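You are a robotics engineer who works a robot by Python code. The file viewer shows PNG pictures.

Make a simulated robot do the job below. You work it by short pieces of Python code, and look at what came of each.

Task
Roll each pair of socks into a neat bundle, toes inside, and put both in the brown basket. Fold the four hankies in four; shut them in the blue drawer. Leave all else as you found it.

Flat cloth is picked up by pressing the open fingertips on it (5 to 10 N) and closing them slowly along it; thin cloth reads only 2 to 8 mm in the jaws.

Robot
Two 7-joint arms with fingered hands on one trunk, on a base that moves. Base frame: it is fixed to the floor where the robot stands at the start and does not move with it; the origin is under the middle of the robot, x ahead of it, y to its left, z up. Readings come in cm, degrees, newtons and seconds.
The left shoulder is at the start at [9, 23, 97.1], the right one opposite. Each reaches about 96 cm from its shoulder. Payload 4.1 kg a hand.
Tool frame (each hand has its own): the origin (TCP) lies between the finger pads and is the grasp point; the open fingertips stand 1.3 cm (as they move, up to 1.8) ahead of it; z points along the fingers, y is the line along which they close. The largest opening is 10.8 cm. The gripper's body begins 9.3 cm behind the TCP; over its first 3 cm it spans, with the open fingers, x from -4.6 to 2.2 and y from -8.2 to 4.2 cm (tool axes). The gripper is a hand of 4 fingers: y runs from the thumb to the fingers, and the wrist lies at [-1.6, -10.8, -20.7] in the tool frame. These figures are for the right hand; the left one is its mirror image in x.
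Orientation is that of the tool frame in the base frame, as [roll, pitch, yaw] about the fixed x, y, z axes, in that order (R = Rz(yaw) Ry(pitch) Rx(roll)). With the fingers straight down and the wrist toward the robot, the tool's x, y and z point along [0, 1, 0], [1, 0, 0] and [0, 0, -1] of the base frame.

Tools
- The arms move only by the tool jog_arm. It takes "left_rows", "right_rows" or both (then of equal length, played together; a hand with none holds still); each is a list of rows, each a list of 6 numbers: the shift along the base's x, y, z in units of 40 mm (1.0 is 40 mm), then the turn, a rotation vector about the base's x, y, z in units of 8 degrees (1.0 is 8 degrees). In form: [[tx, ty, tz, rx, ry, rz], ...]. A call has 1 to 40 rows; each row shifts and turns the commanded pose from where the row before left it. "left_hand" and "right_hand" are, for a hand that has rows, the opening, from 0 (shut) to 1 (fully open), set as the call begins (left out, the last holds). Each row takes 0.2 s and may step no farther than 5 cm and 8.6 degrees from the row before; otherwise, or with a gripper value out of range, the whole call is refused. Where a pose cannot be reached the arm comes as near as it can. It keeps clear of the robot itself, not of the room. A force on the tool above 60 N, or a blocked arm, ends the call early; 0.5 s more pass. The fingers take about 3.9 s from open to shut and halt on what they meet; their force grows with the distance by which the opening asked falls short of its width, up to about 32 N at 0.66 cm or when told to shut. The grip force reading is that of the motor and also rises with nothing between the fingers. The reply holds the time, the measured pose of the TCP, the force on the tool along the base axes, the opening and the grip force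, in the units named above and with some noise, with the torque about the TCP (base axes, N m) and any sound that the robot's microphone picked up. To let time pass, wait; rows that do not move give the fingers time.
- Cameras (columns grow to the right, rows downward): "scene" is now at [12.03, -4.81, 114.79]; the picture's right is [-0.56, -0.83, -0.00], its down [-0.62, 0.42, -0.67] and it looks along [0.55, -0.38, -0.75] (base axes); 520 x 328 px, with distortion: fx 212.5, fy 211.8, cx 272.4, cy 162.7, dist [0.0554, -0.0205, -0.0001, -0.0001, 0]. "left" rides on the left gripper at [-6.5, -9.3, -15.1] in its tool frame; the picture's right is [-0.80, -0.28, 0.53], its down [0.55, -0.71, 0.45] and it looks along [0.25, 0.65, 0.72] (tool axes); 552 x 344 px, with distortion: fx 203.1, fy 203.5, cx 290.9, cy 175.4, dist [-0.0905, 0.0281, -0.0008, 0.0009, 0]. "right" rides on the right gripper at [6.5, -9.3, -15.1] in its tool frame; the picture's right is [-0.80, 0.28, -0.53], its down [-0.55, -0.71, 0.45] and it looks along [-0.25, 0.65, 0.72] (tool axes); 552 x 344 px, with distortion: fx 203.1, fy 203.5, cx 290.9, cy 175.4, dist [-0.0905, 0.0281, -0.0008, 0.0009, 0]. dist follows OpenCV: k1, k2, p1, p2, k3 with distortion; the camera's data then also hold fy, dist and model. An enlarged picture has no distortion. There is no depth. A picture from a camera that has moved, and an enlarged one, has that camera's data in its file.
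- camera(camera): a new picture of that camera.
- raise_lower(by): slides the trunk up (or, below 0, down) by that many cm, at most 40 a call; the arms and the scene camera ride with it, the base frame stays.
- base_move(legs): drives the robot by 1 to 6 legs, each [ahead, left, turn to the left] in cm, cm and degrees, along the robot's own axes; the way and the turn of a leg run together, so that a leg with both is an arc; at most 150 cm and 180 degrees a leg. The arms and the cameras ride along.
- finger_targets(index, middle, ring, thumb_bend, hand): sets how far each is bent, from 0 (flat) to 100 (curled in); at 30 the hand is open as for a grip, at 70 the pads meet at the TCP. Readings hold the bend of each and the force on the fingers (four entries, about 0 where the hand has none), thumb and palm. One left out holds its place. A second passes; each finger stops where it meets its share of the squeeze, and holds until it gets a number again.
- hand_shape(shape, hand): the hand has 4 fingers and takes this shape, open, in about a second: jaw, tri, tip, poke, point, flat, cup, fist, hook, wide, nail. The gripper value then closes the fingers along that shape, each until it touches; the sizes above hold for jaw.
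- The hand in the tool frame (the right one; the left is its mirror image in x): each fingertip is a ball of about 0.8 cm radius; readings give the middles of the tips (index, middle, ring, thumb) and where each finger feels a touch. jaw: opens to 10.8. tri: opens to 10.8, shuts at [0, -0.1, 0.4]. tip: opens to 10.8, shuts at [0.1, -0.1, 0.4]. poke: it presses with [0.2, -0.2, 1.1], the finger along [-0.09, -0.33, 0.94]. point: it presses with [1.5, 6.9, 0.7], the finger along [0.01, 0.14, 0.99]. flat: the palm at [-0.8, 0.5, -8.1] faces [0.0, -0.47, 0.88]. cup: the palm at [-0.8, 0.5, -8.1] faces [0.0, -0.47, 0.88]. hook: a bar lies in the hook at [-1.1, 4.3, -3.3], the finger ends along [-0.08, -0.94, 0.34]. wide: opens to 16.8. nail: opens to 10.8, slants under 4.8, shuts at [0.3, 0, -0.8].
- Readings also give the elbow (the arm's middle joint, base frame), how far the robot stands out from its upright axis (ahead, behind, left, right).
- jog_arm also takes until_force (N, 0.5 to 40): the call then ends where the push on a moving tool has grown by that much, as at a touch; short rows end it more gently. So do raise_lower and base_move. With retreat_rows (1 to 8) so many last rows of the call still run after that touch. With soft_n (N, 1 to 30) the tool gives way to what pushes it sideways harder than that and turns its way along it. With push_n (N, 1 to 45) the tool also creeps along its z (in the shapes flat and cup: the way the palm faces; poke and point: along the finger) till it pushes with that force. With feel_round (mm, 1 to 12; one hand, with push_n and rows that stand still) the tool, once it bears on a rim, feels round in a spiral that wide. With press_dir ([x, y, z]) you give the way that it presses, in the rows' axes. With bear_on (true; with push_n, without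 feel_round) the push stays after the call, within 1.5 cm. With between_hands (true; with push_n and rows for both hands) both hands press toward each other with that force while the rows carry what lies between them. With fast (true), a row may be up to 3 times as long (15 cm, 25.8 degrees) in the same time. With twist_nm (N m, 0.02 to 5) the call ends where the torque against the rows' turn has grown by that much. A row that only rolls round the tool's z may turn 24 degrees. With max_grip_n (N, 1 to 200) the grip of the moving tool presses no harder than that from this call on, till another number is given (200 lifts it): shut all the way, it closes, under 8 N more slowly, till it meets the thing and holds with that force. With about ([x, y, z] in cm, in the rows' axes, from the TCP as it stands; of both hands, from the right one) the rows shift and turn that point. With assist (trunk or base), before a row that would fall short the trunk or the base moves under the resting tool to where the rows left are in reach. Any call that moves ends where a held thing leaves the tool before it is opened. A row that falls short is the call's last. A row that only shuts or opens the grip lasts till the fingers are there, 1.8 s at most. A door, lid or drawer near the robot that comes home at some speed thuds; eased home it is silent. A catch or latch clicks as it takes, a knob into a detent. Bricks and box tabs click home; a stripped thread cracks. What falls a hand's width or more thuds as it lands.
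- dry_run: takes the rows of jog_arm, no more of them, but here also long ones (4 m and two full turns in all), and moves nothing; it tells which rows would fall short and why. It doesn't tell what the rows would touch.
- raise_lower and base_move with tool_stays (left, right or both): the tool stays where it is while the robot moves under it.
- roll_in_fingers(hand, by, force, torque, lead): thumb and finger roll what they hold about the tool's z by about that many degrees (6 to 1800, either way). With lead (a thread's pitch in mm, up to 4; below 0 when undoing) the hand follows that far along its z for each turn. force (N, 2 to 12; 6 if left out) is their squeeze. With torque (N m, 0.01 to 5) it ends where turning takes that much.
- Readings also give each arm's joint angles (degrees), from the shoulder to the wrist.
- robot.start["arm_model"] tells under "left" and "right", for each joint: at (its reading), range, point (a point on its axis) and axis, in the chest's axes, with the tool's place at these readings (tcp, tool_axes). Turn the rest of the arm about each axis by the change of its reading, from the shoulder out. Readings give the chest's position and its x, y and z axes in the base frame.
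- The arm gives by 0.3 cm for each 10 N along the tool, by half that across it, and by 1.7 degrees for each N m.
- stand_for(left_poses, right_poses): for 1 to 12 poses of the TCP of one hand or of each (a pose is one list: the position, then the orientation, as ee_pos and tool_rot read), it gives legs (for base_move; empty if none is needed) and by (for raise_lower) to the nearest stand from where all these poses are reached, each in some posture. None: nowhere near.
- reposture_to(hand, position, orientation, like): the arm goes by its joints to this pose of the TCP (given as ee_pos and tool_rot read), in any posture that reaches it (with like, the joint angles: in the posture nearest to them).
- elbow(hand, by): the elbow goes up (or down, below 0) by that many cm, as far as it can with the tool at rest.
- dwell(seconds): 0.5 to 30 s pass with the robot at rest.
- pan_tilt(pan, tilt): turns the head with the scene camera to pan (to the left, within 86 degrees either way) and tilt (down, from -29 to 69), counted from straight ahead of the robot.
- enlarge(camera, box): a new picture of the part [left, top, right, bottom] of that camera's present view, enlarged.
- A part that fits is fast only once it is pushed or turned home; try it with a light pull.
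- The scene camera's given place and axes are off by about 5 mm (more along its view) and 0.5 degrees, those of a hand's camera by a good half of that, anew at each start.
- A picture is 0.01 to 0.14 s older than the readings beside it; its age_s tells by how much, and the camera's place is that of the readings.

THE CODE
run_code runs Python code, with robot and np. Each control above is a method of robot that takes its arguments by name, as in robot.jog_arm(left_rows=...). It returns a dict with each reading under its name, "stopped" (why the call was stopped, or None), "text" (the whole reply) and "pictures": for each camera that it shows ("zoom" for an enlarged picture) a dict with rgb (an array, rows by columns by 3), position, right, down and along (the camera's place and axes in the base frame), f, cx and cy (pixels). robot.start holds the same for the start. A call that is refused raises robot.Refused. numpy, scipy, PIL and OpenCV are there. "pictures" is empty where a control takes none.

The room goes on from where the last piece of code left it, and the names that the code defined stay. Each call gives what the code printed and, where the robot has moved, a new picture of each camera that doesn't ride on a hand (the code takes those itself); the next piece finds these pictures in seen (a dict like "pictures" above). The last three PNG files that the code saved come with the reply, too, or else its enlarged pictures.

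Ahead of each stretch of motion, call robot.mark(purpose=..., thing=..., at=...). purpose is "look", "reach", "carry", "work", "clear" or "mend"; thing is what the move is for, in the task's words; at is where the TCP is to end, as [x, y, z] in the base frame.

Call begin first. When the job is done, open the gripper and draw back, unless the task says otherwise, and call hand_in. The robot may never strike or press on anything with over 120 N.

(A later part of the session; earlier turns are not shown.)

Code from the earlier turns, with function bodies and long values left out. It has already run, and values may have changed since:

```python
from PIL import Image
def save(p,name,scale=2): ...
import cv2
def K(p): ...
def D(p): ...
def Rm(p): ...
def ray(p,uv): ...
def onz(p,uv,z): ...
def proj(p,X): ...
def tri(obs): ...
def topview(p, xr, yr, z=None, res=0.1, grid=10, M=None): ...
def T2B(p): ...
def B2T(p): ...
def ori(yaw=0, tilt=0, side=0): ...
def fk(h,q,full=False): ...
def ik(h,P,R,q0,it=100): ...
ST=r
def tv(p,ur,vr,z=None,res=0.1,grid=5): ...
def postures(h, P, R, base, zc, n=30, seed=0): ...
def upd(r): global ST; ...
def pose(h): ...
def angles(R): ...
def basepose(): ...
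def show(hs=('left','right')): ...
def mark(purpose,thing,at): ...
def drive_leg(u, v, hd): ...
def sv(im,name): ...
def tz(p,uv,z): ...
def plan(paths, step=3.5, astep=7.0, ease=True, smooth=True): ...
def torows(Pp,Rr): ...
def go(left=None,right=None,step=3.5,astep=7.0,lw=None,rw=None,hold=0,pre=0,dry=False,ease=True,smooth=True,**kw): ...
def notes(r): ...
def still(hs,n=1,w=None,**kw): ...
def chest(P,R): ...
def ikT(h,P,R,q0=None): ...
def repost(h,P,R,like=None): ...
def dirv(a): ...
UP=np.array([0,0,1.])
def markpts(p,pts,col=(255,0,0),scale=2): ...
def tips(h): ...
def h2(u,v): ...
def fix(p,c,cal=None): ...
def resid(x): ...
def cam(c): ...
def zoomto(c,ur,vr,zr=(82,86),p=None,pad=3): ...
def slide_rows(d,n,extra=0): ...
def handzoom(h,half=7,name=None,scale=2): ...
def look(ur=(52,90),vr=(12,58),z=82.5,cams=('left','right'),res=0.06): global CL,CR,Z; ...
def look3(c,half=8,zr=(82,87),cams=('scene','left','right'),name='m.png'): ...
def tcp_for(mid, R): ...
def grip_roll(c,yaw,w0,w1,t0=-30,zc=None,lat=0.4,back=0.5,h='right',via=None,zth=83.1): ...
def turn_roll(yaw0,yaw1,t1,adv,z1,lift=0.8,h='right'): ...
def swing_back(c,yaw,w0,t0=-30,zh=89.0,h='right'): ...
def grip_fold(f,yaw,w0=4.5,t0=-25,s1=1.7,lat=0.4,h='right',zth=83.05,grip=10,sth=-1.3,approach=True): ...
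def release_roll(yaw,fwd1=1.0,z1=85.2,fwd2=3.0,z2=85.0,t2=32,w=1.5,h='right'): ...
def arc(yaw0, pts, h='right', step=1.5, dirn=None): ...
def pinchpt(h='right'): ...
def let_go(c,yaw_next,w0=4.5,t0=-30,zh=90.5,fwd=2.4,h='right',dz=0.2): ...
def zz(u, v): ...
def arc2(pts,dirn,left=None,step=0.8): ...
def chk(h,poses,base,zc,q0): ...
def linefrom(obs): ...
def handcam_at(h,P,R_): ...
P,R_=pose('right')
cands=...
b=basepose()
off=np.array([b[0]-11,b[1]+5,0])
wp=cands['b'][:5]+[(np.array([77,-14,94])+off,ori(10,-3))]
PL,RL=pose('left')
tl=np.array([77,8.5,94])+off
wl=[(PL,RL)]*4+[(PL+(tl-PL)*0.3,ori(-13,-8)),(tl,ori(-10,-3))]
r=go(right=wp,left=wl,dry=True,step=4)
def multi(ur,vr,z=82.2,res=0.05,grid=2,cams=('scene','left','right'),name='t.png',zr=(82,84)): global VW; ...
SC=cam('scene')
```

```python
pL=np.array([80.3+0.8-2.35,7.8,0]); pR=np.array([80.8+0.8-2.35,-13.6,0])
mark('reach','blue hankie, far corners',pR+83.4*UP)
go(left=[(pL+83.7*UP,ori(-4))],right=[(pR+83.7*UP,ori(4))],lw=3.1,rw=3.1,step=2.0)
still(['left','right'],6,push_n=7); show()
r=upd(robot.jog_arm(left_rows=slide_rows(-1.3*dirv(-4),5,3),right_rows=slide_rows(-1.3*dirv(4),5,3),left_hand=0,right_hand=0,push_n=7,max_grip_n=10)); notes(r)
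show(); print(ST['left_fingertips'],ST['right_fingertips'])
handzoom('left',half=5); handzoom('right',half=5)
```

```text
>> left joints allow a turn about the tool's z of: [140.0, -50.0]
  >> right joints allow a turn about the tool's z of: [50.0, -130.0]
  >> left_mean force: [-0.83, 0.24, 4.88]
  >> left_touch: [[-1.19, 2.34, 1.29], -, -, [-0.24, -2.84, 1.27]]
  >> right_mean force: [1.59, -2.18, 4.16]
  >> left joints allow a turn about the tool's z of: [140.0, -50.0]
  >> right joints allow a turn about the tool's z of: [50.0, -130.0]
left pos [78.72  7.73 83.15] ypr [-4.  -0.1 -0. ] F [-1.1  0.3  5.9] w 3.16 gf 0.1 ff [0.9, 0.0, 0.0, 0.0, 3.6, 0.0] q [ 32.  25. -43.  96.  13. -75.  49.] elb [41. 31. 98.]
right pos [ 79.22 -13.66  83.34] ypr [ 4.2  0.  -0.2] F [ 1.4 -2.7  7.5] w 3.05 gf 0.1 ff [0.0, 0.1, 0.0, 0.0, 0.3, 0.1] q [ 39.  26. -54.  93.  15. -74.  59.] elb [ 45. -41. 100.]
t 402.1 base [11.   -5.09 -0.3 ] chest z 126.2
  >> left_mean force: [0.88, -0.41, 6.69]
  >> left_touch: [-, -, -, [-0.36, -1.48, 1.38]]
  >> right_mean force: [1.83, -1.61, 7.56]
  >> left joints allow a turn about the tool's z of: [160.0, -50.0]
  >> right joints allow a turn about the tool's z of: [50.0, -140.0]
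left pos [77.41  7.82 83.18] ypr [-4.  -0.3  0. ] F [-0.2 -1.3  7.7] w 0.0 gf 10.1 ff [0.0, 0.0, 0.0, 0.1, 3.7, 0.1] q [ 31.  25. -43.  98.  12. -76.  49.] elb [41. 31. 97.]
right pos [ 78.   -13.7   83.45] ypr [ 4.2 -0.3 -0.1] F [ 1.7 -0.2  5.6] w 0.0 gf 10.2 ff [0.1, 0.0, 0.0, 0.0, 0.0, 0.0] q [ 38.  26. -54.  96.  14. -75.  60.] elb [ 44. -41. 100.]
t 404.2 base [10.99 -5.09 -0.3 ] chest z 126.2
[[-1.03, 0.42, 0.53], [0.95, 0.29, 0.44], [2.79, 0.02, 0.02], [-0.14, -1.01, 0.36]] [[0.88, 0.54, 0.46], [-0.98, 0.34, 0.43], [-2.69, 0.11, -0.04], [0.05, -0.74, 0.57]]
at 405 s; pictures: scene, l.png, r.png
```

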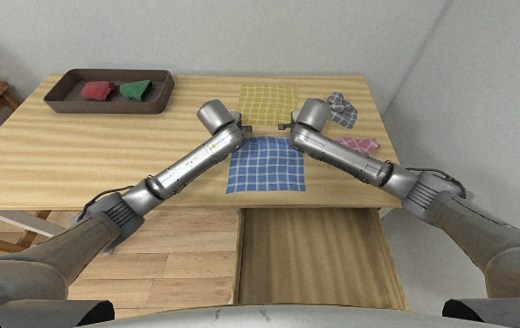

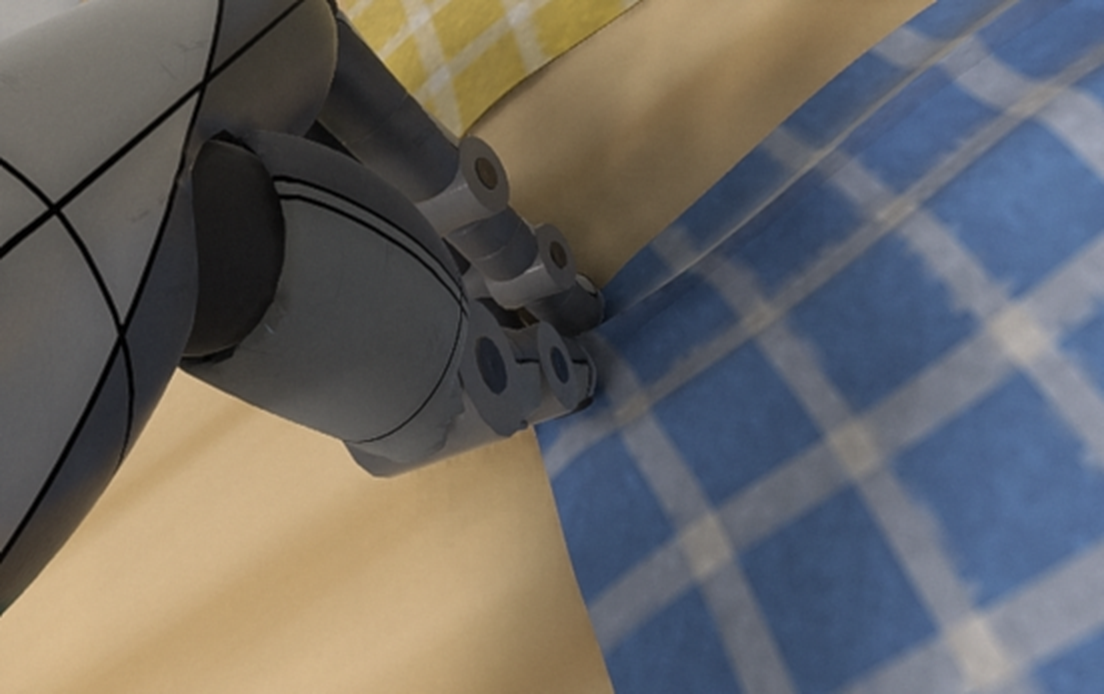

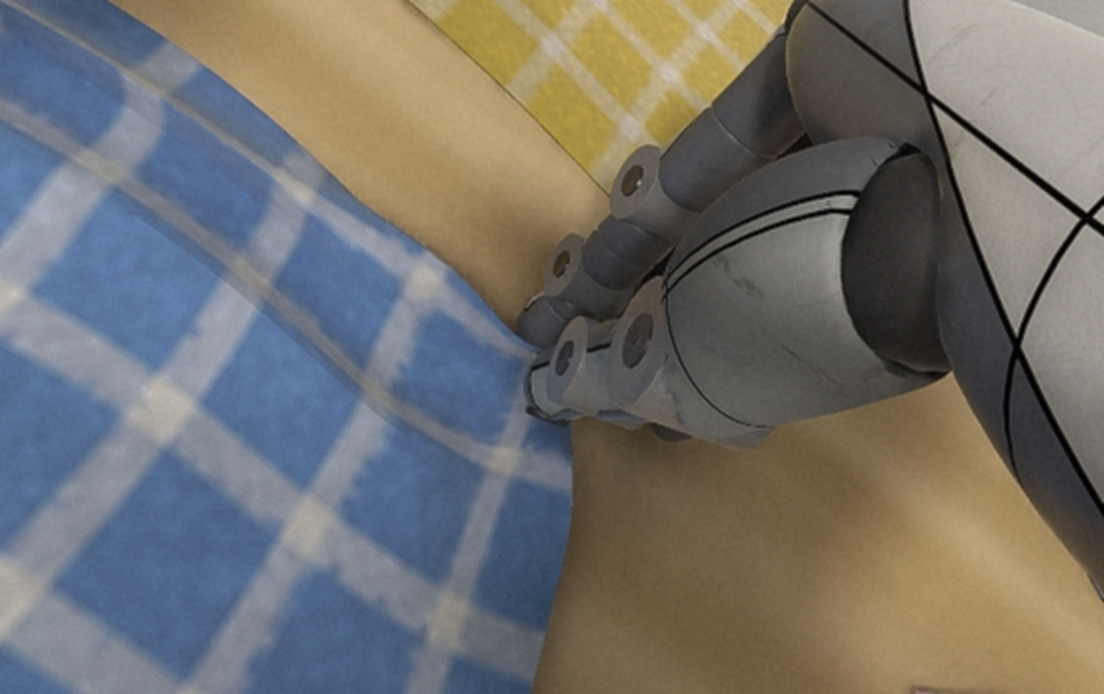

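```python
PL,_=pose('left'); PR,_=pose('right')
mark('work','blue hankie: first fold',(59.3,-13.7,84.3))
def two(pts,vL,vR,yl=-4,yr=4,du=0.0,**kw):
    return go(left=[((u-du/2,vL,z),ori(yl,t)) for u,z,t in pts],right=[((u+du/2,vR,z),ori(yr,t)) for u,z,t in pts],**kw)
two([(75.5,86.3,-5),(71,90.0,-13),(66,90.6,-22)],7.7,-13.6,du=0.5,step=1.5)
show()
save(zoomto('scene',(50,85),(-20,14),(82,92)),'s.png',2)
sv(np.vstack([np.array(Image.fromarray(cam(c)['rgb']).resize((828,516),Image.LANCZOS)) for c in ('left','right')]),'h.png')
```

```text
>> left joints allow a turn about the tool's z of: [320.0, -50.0]
  >> right joints allow a turn about the tool's z of: [50.0, -110.0]
left pos [65.77  7.77 90.13] ypr [ -4.  -21.8   0.1] F [ 0.3 -1.  -1.9] w 0.0 gf 9.9 ff [0.0, 0.1, 0.0, 0.0, 0.1, 0.0] q [ 12.  30. -48. 126. -19. -75.  57.] elb [29. 35. 93.]
right pos [ 66.24 -13.67  90.26] ypr [  3.5 -21.6   0.4] F [ 1.2 -0.9 -0.2] w 0.0 gf 10.6 ff [0.0, 0.0, 0.0, 0.0, 0.1, 0.1] q [ 23.  32. -60. 123. -19. -81.  70.] elb [ 35. -46.  96.]
t 407.3 base [11.   -5.09 -0.3 ] chest z 126.18
at 407 s; pictures: scene, s.png, h.png
```

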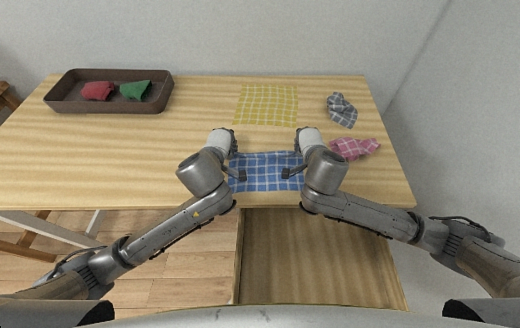

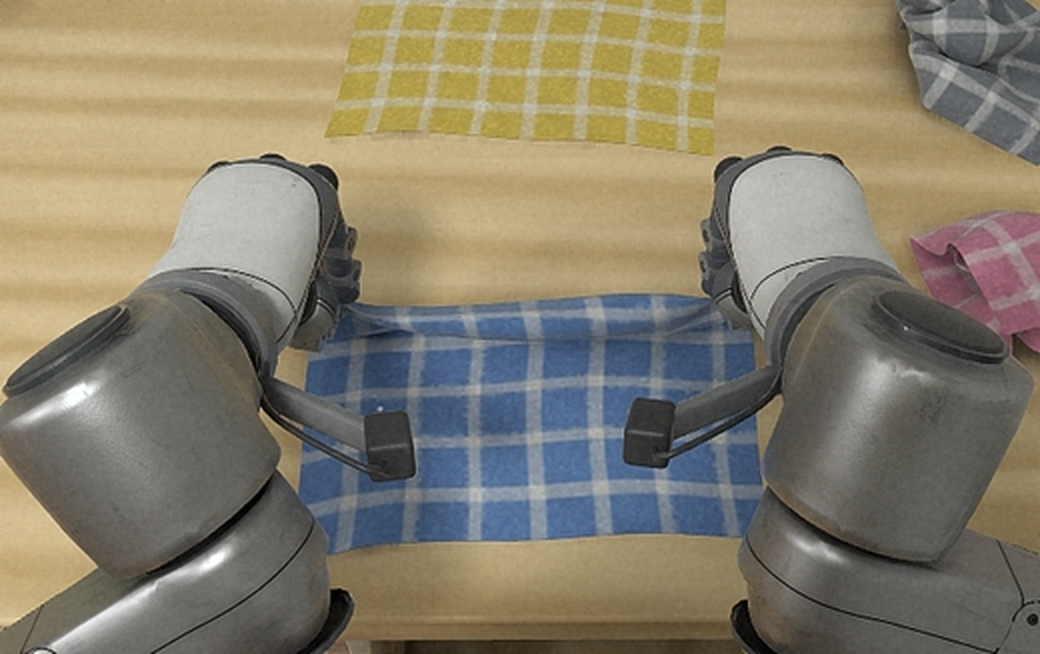

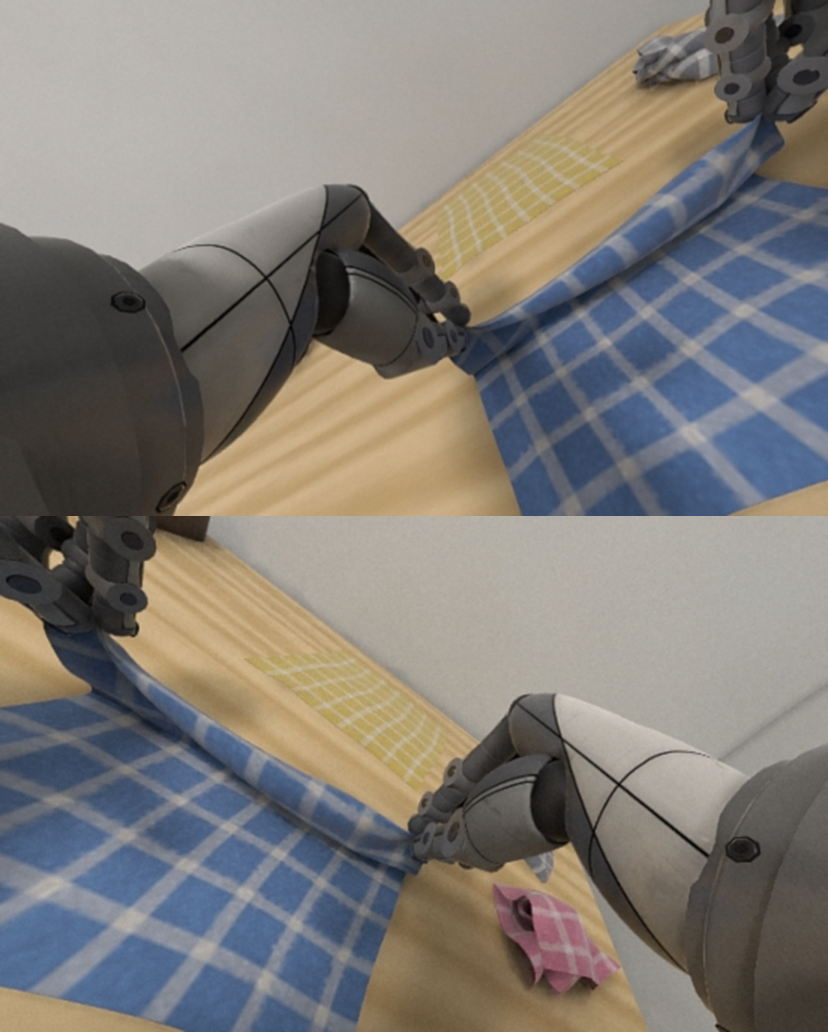

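```python
two([(62,88.8,-32)],8.4,-14.3,du=0.5,step=1.0)
show()
def both(name='h.png',ur=(52,72),vr=(-18,12),zr=(82,90)):
    ims=[]
    for c in ('left','right'):
        p=zoomto(c,ur,vr,zr); globals()['C'+c[0].upper()]=p; ims.append(np.array(Image.fromarray(p['rgb']).resize((883,550),Image.LANCZOS)))
    sv(np.vstack(ims),name)
Z=zoomto('scene',(50,75),(-20,14),(82,90)); save(Z,'s.png',2); both()
```

```text
>> left joints allow a turn about the tool's z of: [330.0, -60.0]
  >> right joints allow a turn about the tool's z of: [70.0, -150.0]
left pos [61.72  8.25 88.74] ypr [ -4.  -31.7  -0.1] F [-0.2 -4.  -1. ] w 0.0 gf 9.7 ff [0.1, 0.0, 0.0, 0.0, 0.0, 0.0] q [  1.  30. -50. 125. -38. -62.  64.] elb [21. 36. 92.]
right pos [ 62.25 -14.21  88.77] ypr [  4.2 -32.2  -0.4] F [2.9 3.8 0.3] w 0.0 gf 9.9 ff [0.0, 0.1, 0.0, 0.1, 0.0, 0.0] q [ 14.  33. -65. 122. -40. -73.  77.] elb [ 29. -47.  94.]
t 409.1 base [11.   -5.09 -0.3 ] chest z 126.18
at 409 s; pictures: scene, s.png, h.png
```

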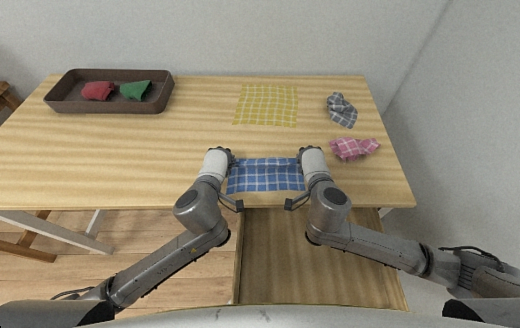

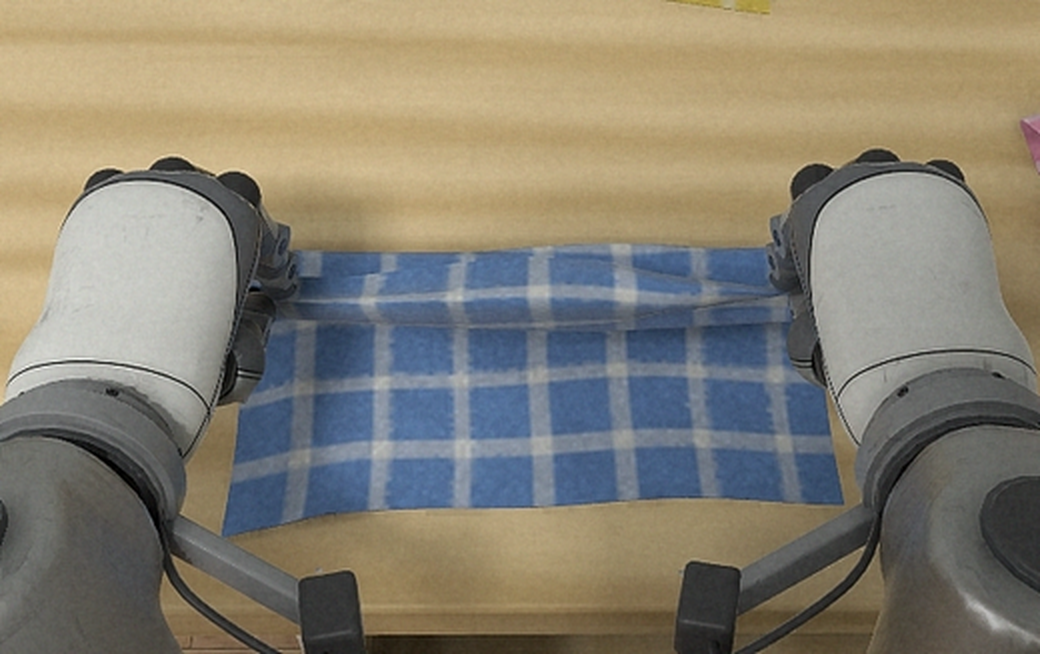

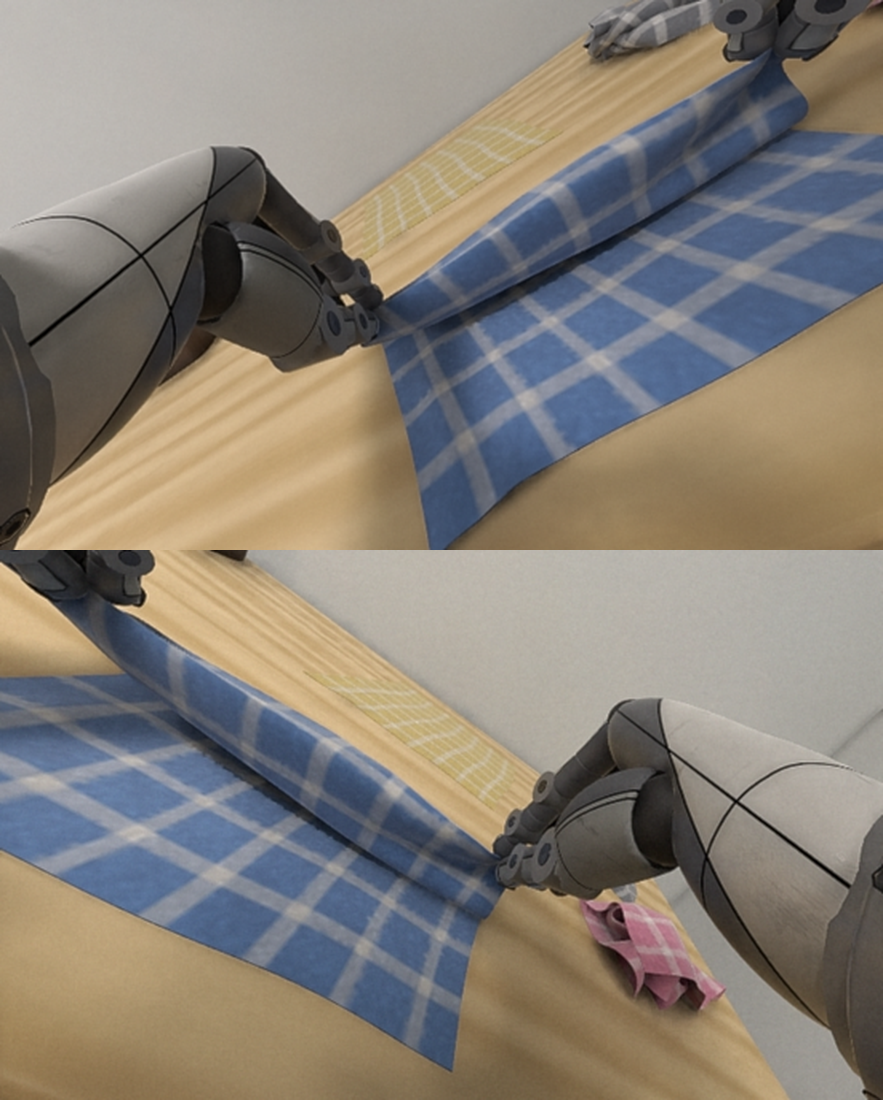

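```python
def sideview(p,v,ur,zr,res=0.025,grid=2):
    us=np.arange(ur[0],ur[1],res); zs=np.arange(zr[1],zr[0],-res); Zz,Uu=np.meshgrid(zs,us,indexing='ij')
    uv=proj(p,T2B(np.c_[Uu.ravel(),np.full(Uu.size,v),Zz.ravel()])).reshape(Uu.shape+(2,)).astype(np.float32)
    im=np.ascontiguousarray(cv2.remap(p['rgb'],uv[...,0],uv[...,1],cv2.INTER_CUBIC)); ov=im.copy()
    for u in np.arange(np.ceil(ur[0]/grid)*grid,ur[1],grid):
        j=int((u-ur[0])/res); cv2.line(ov,(j,0),(j,im.shape[0]),(0,0,0),1)
    for z_ in np.arange(np.ceil(zr[0]/grid)*grid,zr[1],grid):
        i=int((zr[1]-z_)/res); cv2.line(ov,(0,i),(im.shape[1],i),(0,0,0),1)
    im=cv2.addWeighted(ov,0.3,im,0.7,0)
    for u in np.arange(np.ceil(ur[0]/grid)*grid,ur[1],grid): cv2.putText(im,'%g'%u,(int((u-ur[0])/res)+2,12),cv2.FONT_HERSHEY_SIMPLEX,0.45,(255,0,0),1)
    for z_ in np.arange(np.ceil(zr[0]/grid)*grid,zr[1],grid): cv2.putText(im,'%g'%z_,(2,int((zr[1]-z_)/res)-2),cv2.FONT_HERSHEY_SIMPLEX,0.45,(255,0,0),1)
    return im
def sides(vl,vr,ur=(51,75),zr=(81,93),name='p.png'):
    a=zoomto('left',ur,(vr,vr),zr); b=zoomto('right',ur,(vl,vl),zr)
    sv(np.vstack([sideview(a,vr,ur,zr),sideview(b,vl,ur,zr)]),name)
sides(10,-16)
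```

```text
at 409 s; pictures: p.png
```

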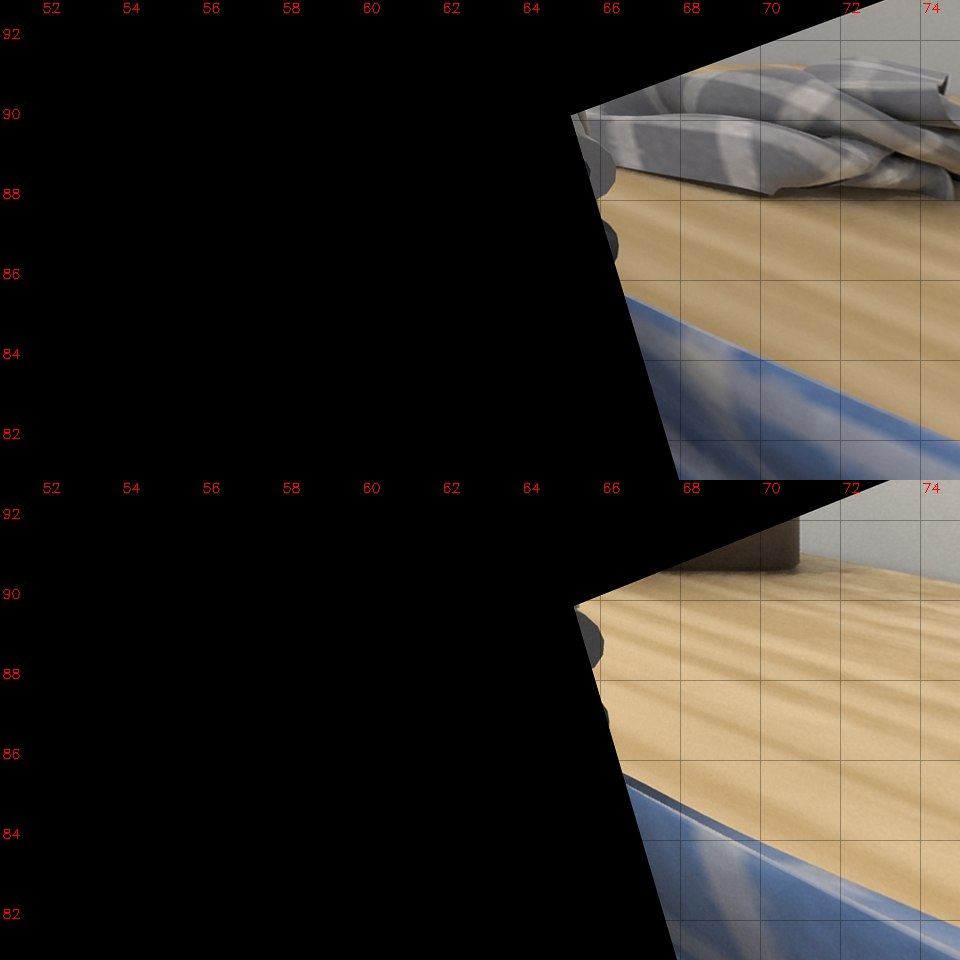

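```python
def sides(vl,vr,ur=(51,75),zr=(81,93),name='p.png'):
    a=cam('left'); b=cam('right')
    sv(np.vstack([sideview(a,vr,ur,zr),sideview(b,vl,ur,zr)]),name)
sides(10,-16)
save(fix(robot.enlarge(camera='left',box=[380,0,552,110])['pictures']['zoom'],'left'),'a.png',2)
```

```text
at 409 s; pictures: p.png, a.png
```

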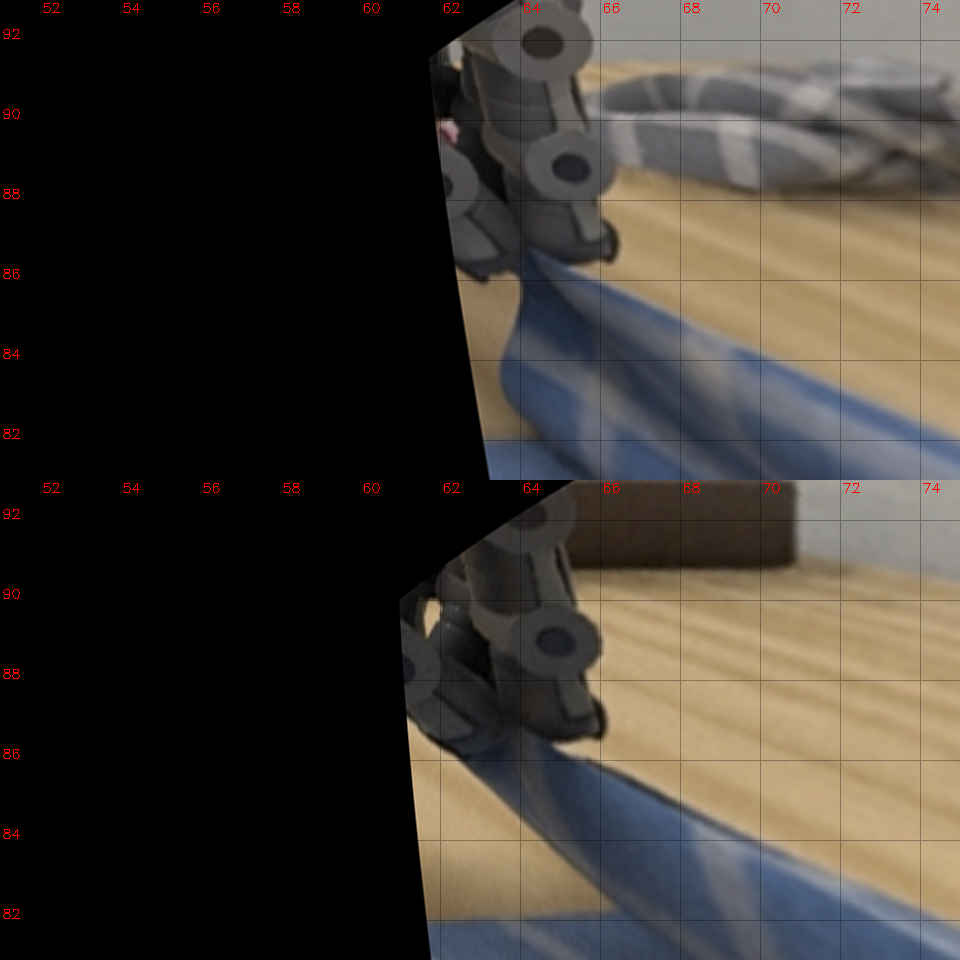

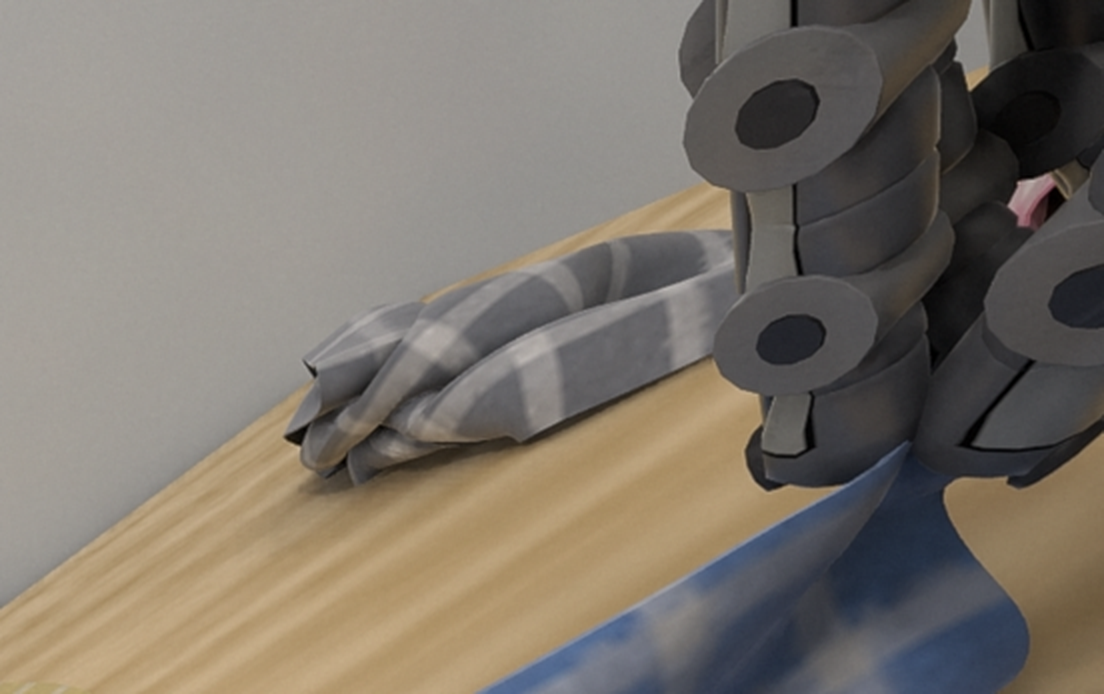

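```python
two([(59,88.0,-35),(56.3,86.0,-35)],8.25,-14.0,du=0.5,step=1.0)
show()
Z=zoomto('scene',(50,75),(-20,14),(82,90)); save(Z,'s.png',2)
sv(np.vstack([np.array(Image.fromarray(cam(c)['rgb']).resize((828,516),Image.LANCZOS)) for c in ('left','right')]),'h.png')
```

```text
>> left joints allow a turn about the tool's z of: [310.0, -60.0]
  >> right joints allow a turn about the tool's z of: [70.0, -210.0]
left pos [56.08  8.35 86.04] ypr [ -4.1 -35.2   0. ] F [ 1.5 -3.2 -0.7] w 0.0 gf 9.7 ff [0.0, 0.0, 0.0, 0.0, 0.1, 0.0] q [ -8.  32. -52. 123. -54. -55.  73.] elb [14. 37. 92.]
right pos [ 56.57 -14.03  86.03] ypr [  4.2 -34.8   0.2] F [3.  4.8 0. ] w 0.0 gf 9.8 ff [0.0, 0.1, 0.0, 0.1, 0.1, 0.0] q [  7.  34. -69. 121. -52. -71.  83.] elb [ 24. -48.  93.]
t 411.2 base [11.   -5.09 -0.3 ] chest z 126.11
at 411 s; pictures: scene, s.png, h.png
```

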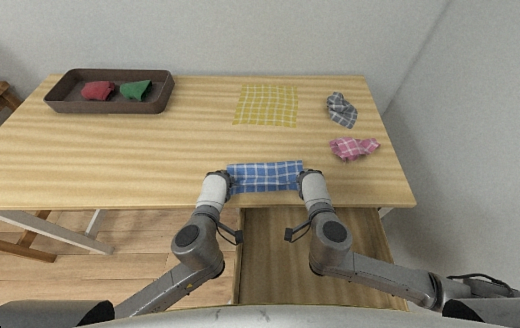

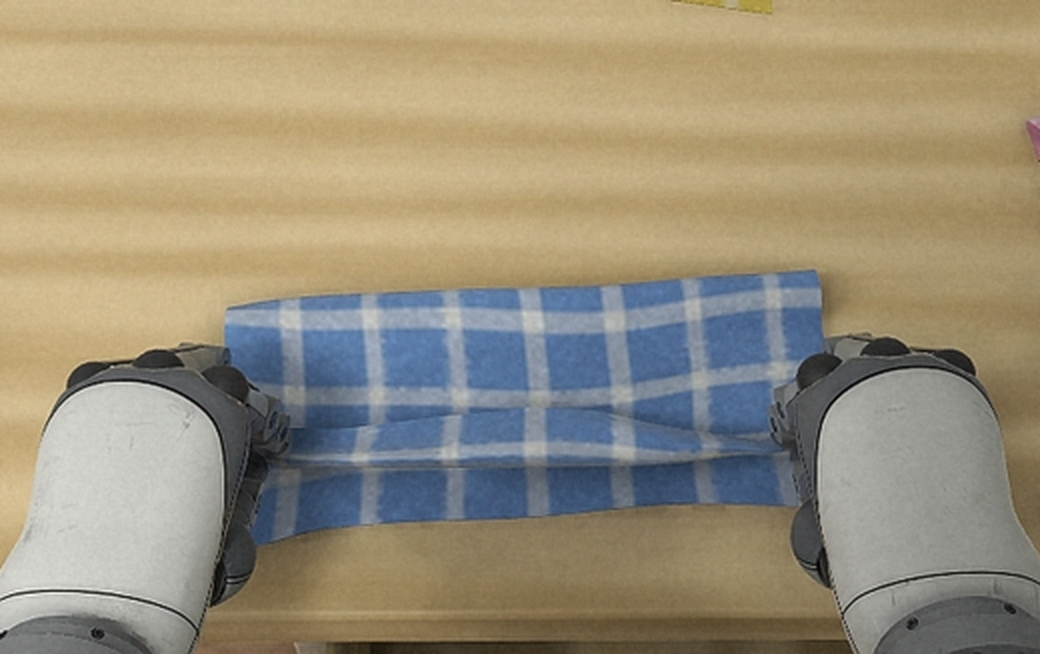

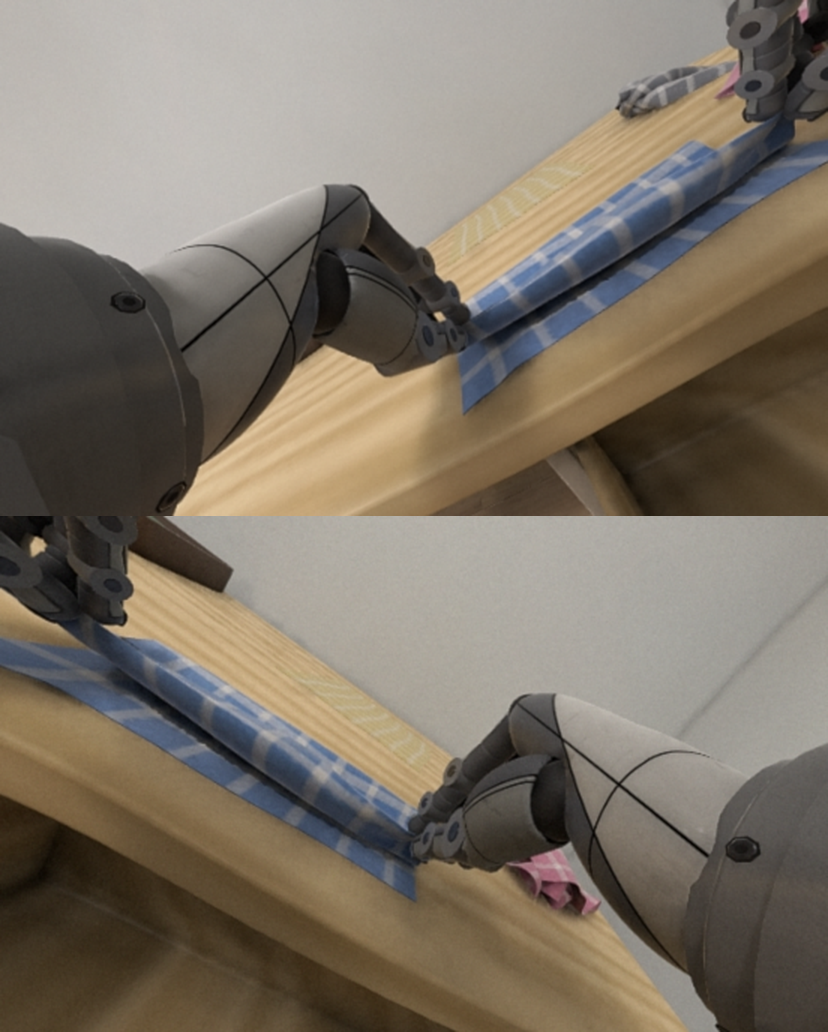

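```python
sv(np.vstack([tv(Z,(50,72),(-20,14),z=82.2,res=0.04,grid=2),tv(Z,(50,72),(-20,14),z=85.5,res=0.04,grid=2)]),'t.png')
print(tips('left'),tips('right'))
```

```text
[[56.68  7.34 85.92]
 [56.56  9.34 85.88]
 [56.31 11.13 86.04]
 [55.61  8.26 85.4 ]] [[ 57.21 -12.96  85.89]
 [ 57.24 -14.98  85.82]
 [ 56.84 -16.71  86.12]
 [ 56.28 -14.    85.14]]
at 411 s; pictures: t.png
```

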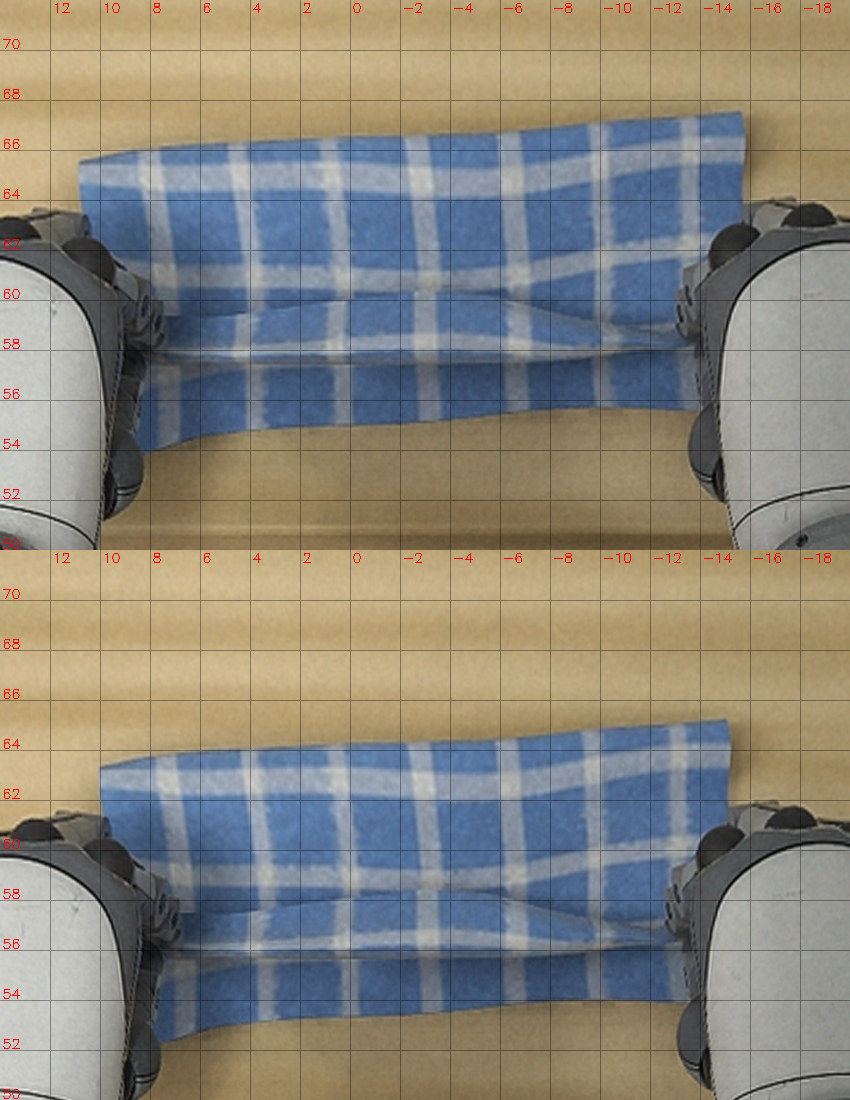

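```python
go(left=[((55.2,8.1,84.6),ori(-4,-35))],right=[((56.0,-13.8,84.6),ori(4,-35))],step=0.7)
mark('clear','blue hankie',(52,-13.8,84))
go(left=[((54.2,8.1,84.4),ori(-4,-27)),((51.5,8.1,83.9),ori(-4,-12))],right=[((55.0,-13.8,84.4),ori(4,-27)),((52.3,-13.8,83.9),ori(4,-12))],lw=2.0,rw=2.0,step=0.7,astep=5,pre=3)
go(left=[((52,11,90),ori(-15,-12))],right=[((53,-17,90),ori(15,-12))],step=2.5)
show()
Z=zoomto('scene',(50,75),(-20,14),(82,86)); save(Z,'s.png',2)
sv(tv(Z,(50,72),(-20,14),z=82.5,res=0.04,grid=2),'t.png')
sv(np.vstack([np.array(Image.fromarray(cam(c)['rgb']).resize((828,516),Image.LANCZOS)) for c in ('left','right')]),'h.png')
```

```text
>> left joints allow a turn about the tool's z of: [310.0, -60.0]
  >> right joints allow a turn about the tool's z of: [70.0, -210.0]
  >> left joints allow a turn about the tool's z of: [330.0, -50.0]
  >> right joints allow a turn about the tool's z of: [50.0, -130.0]
  >> left joints allow a turn about the tool's z of: [340.0, 0.0]
  >> right joints allow a turn about the tool's z of: [70.0, -290.0]
left pos [52.1  10.86 90.01] ypr [-15.  -12.3  -0.1] F [-1.7 -0.6 -1.3] w 2.05 gf 0.1 ff [0.0, 0.0, 0.1, 0.0, 0.1, 0.0] q [  80.   54. -144.  144.  -24.  -82.  133.] elb [ 51.  41. 127.]
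right pos [ 53.16 -17.14  90.  ] ypr [ 14.9 -12.    0. ] F [ 1.9 -0.1  1.1] w 1.97 gf 0.2 ff [0.0, 0.0, 0.0, 0.1, 0.0, 0.1] q [ 13.  42. -63. 143. -14. -84.  62.] elb [ 28. -52.  97.]
t 418.7 base [11.01 -5.1  -0.3 ] chest z 126.13
at 419 s; pictures: scene, s.png, t.png, h.png
```

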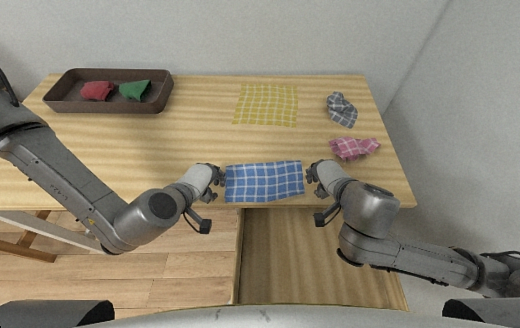

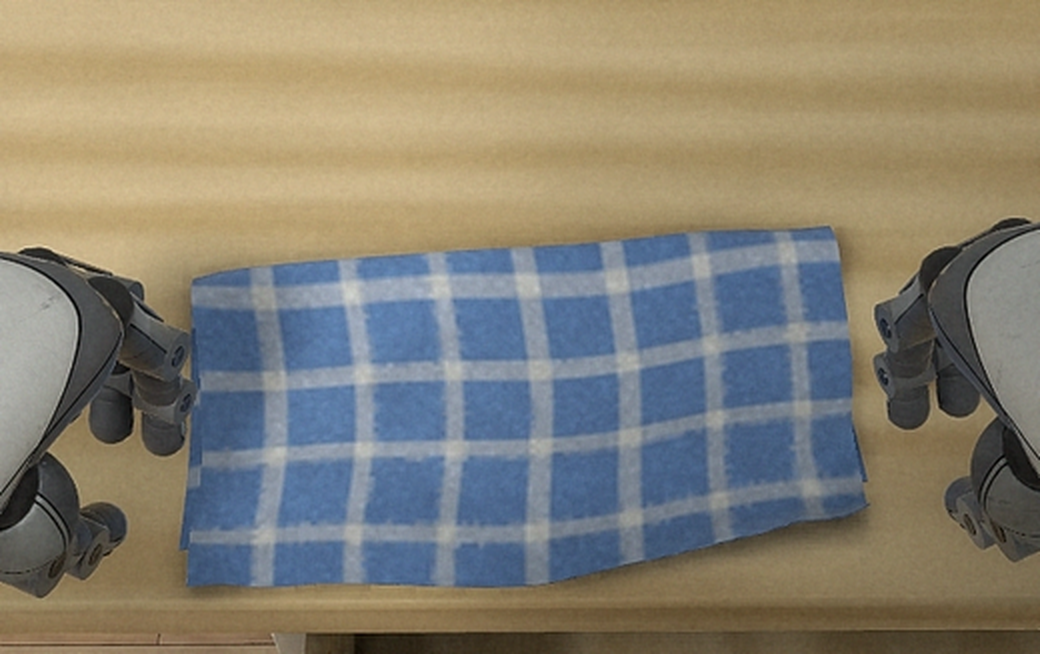

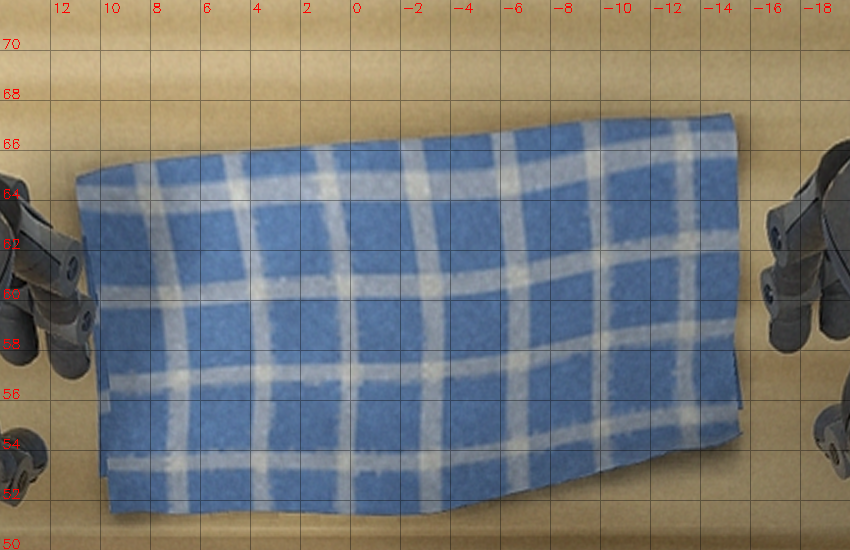

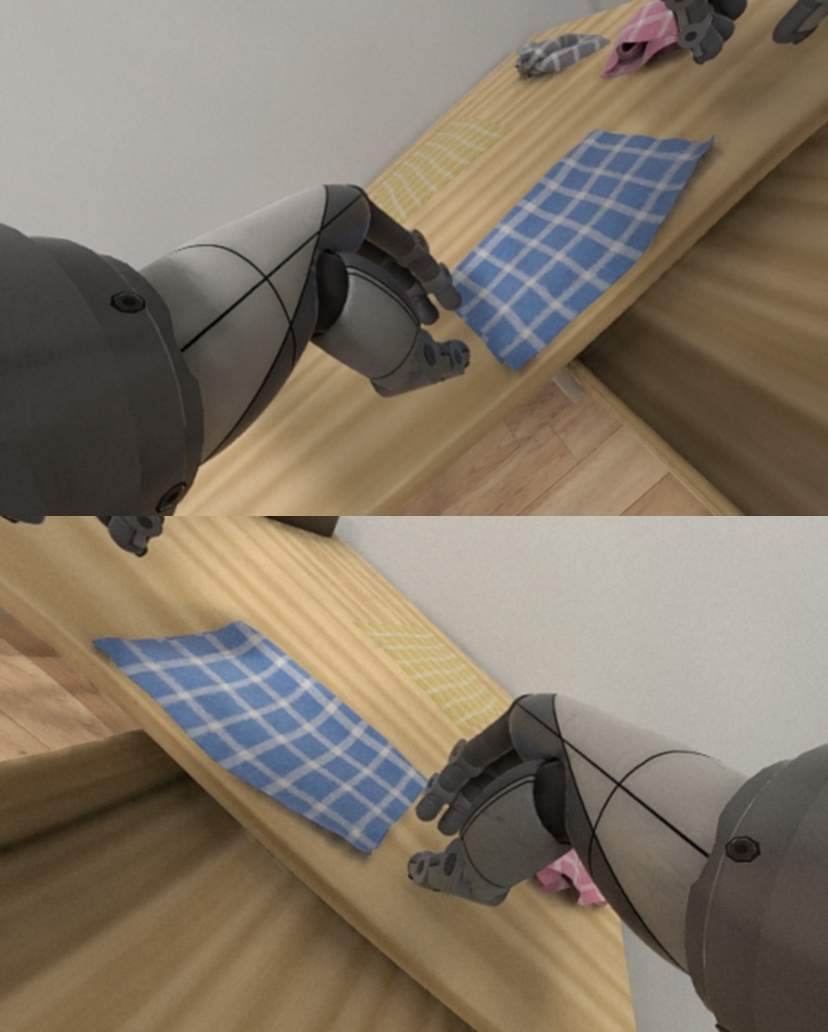

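```python
pR=np.array([60.7,-15.5+3.7,0])
wl=[((58,20,93),ori(-55,-12)),((59,24,92),ori(-85,-15))]; wr=[((58,-16,90.5),ori(55,-5)),(pR+88*UP,ori(92,0))]
r=go(left=wl,right=wr,dry=True)
chk('left',wl,(11,-5,0),126,ST['left_joint angles']); chk('right',wr,(11,-5,0),126,ST['right_joint angles'])
```

```text
13 rows; every row is in reach
left fingertips at the last pose, as now bent (base frame): [[62.0, 5.8, 92.0], [63.9, 5.4, 92.0], [65.7, 5.1, 92.4], [63.6, 9.0, 91.2]]
right fingertips at the last pose, as now bent (base frame): [[54.7, -25.7, 87.5], [56.6, -26.1, 87.5], [58.3, -26.4, 87.9], [54.9, -29.4, 87.6]]
l [58 20 93] [-55. -12.   0.] q [ 47.  87. -82. 117. -62.  10. 130.] e 0.0 elb [ 32.  55. 127.] wr [ 51.  33. 111.]
l [59 24 92] [-85. -15.   0.] q [ 32.  78. -60.  98. -41.  49.  85.] e 0.0 elb [ 31.  55. 120.] wr [ 59.  40. 109.]
r [ 58.  -16.   90.5] [55. -5.  0.] q [ 36.  59. -65. 136.  34. -51.  33.] e 0.0 elb [ 38. -58. 111.] wr [ 52. -27. 110.]
r [ 60.7 -11.8  88. ] [92.  0.  0.] q [ 62.  54. -82. 120.  79. -40. -16.] e 0.0 elb [ 49. -52. 119.] wr [ 63. -23. 109.]
at 419 s; pictures: scene
```

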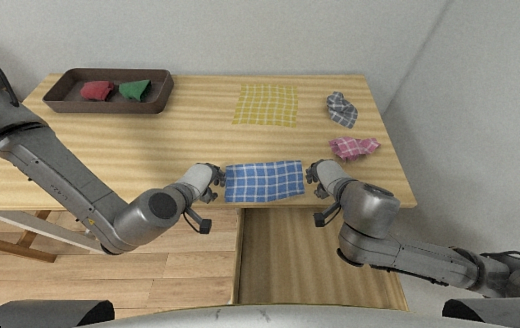

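```python
show(['left','right'])
p=cam('scene'); save(p,'scene.png',2)
```

```text
left pos [52.1  10.86 90.01] ypr [-15.  -12.3  -0.1] F [-1.7 -0.6 -1.3] w 2.05 gf 0.1 ff [0.0, 0.0, 0.1, 0.0, 0.1, 0.0] q [  80.   54. -144.  144.  -24.  -82.  133.] elb [ 51.  41. 127.]
right pos [ 53.16 -17.14  90.  ] ypr [ 14.9 -12.    0. ] F [ 1.9 -0.1  1.1] w 1.97 gf 0.2 ff [0.0, 0.0, 0.0, 0.1, 0.0, 0.1] q [ 13.  42. -63. 143. -14. -84.  62.] elb [ 28. -52.  97.]
t 418.7 base [11.01 -5.1  -0.3 ] chest z 126.13
at 419 s; pictures: scene.png
```

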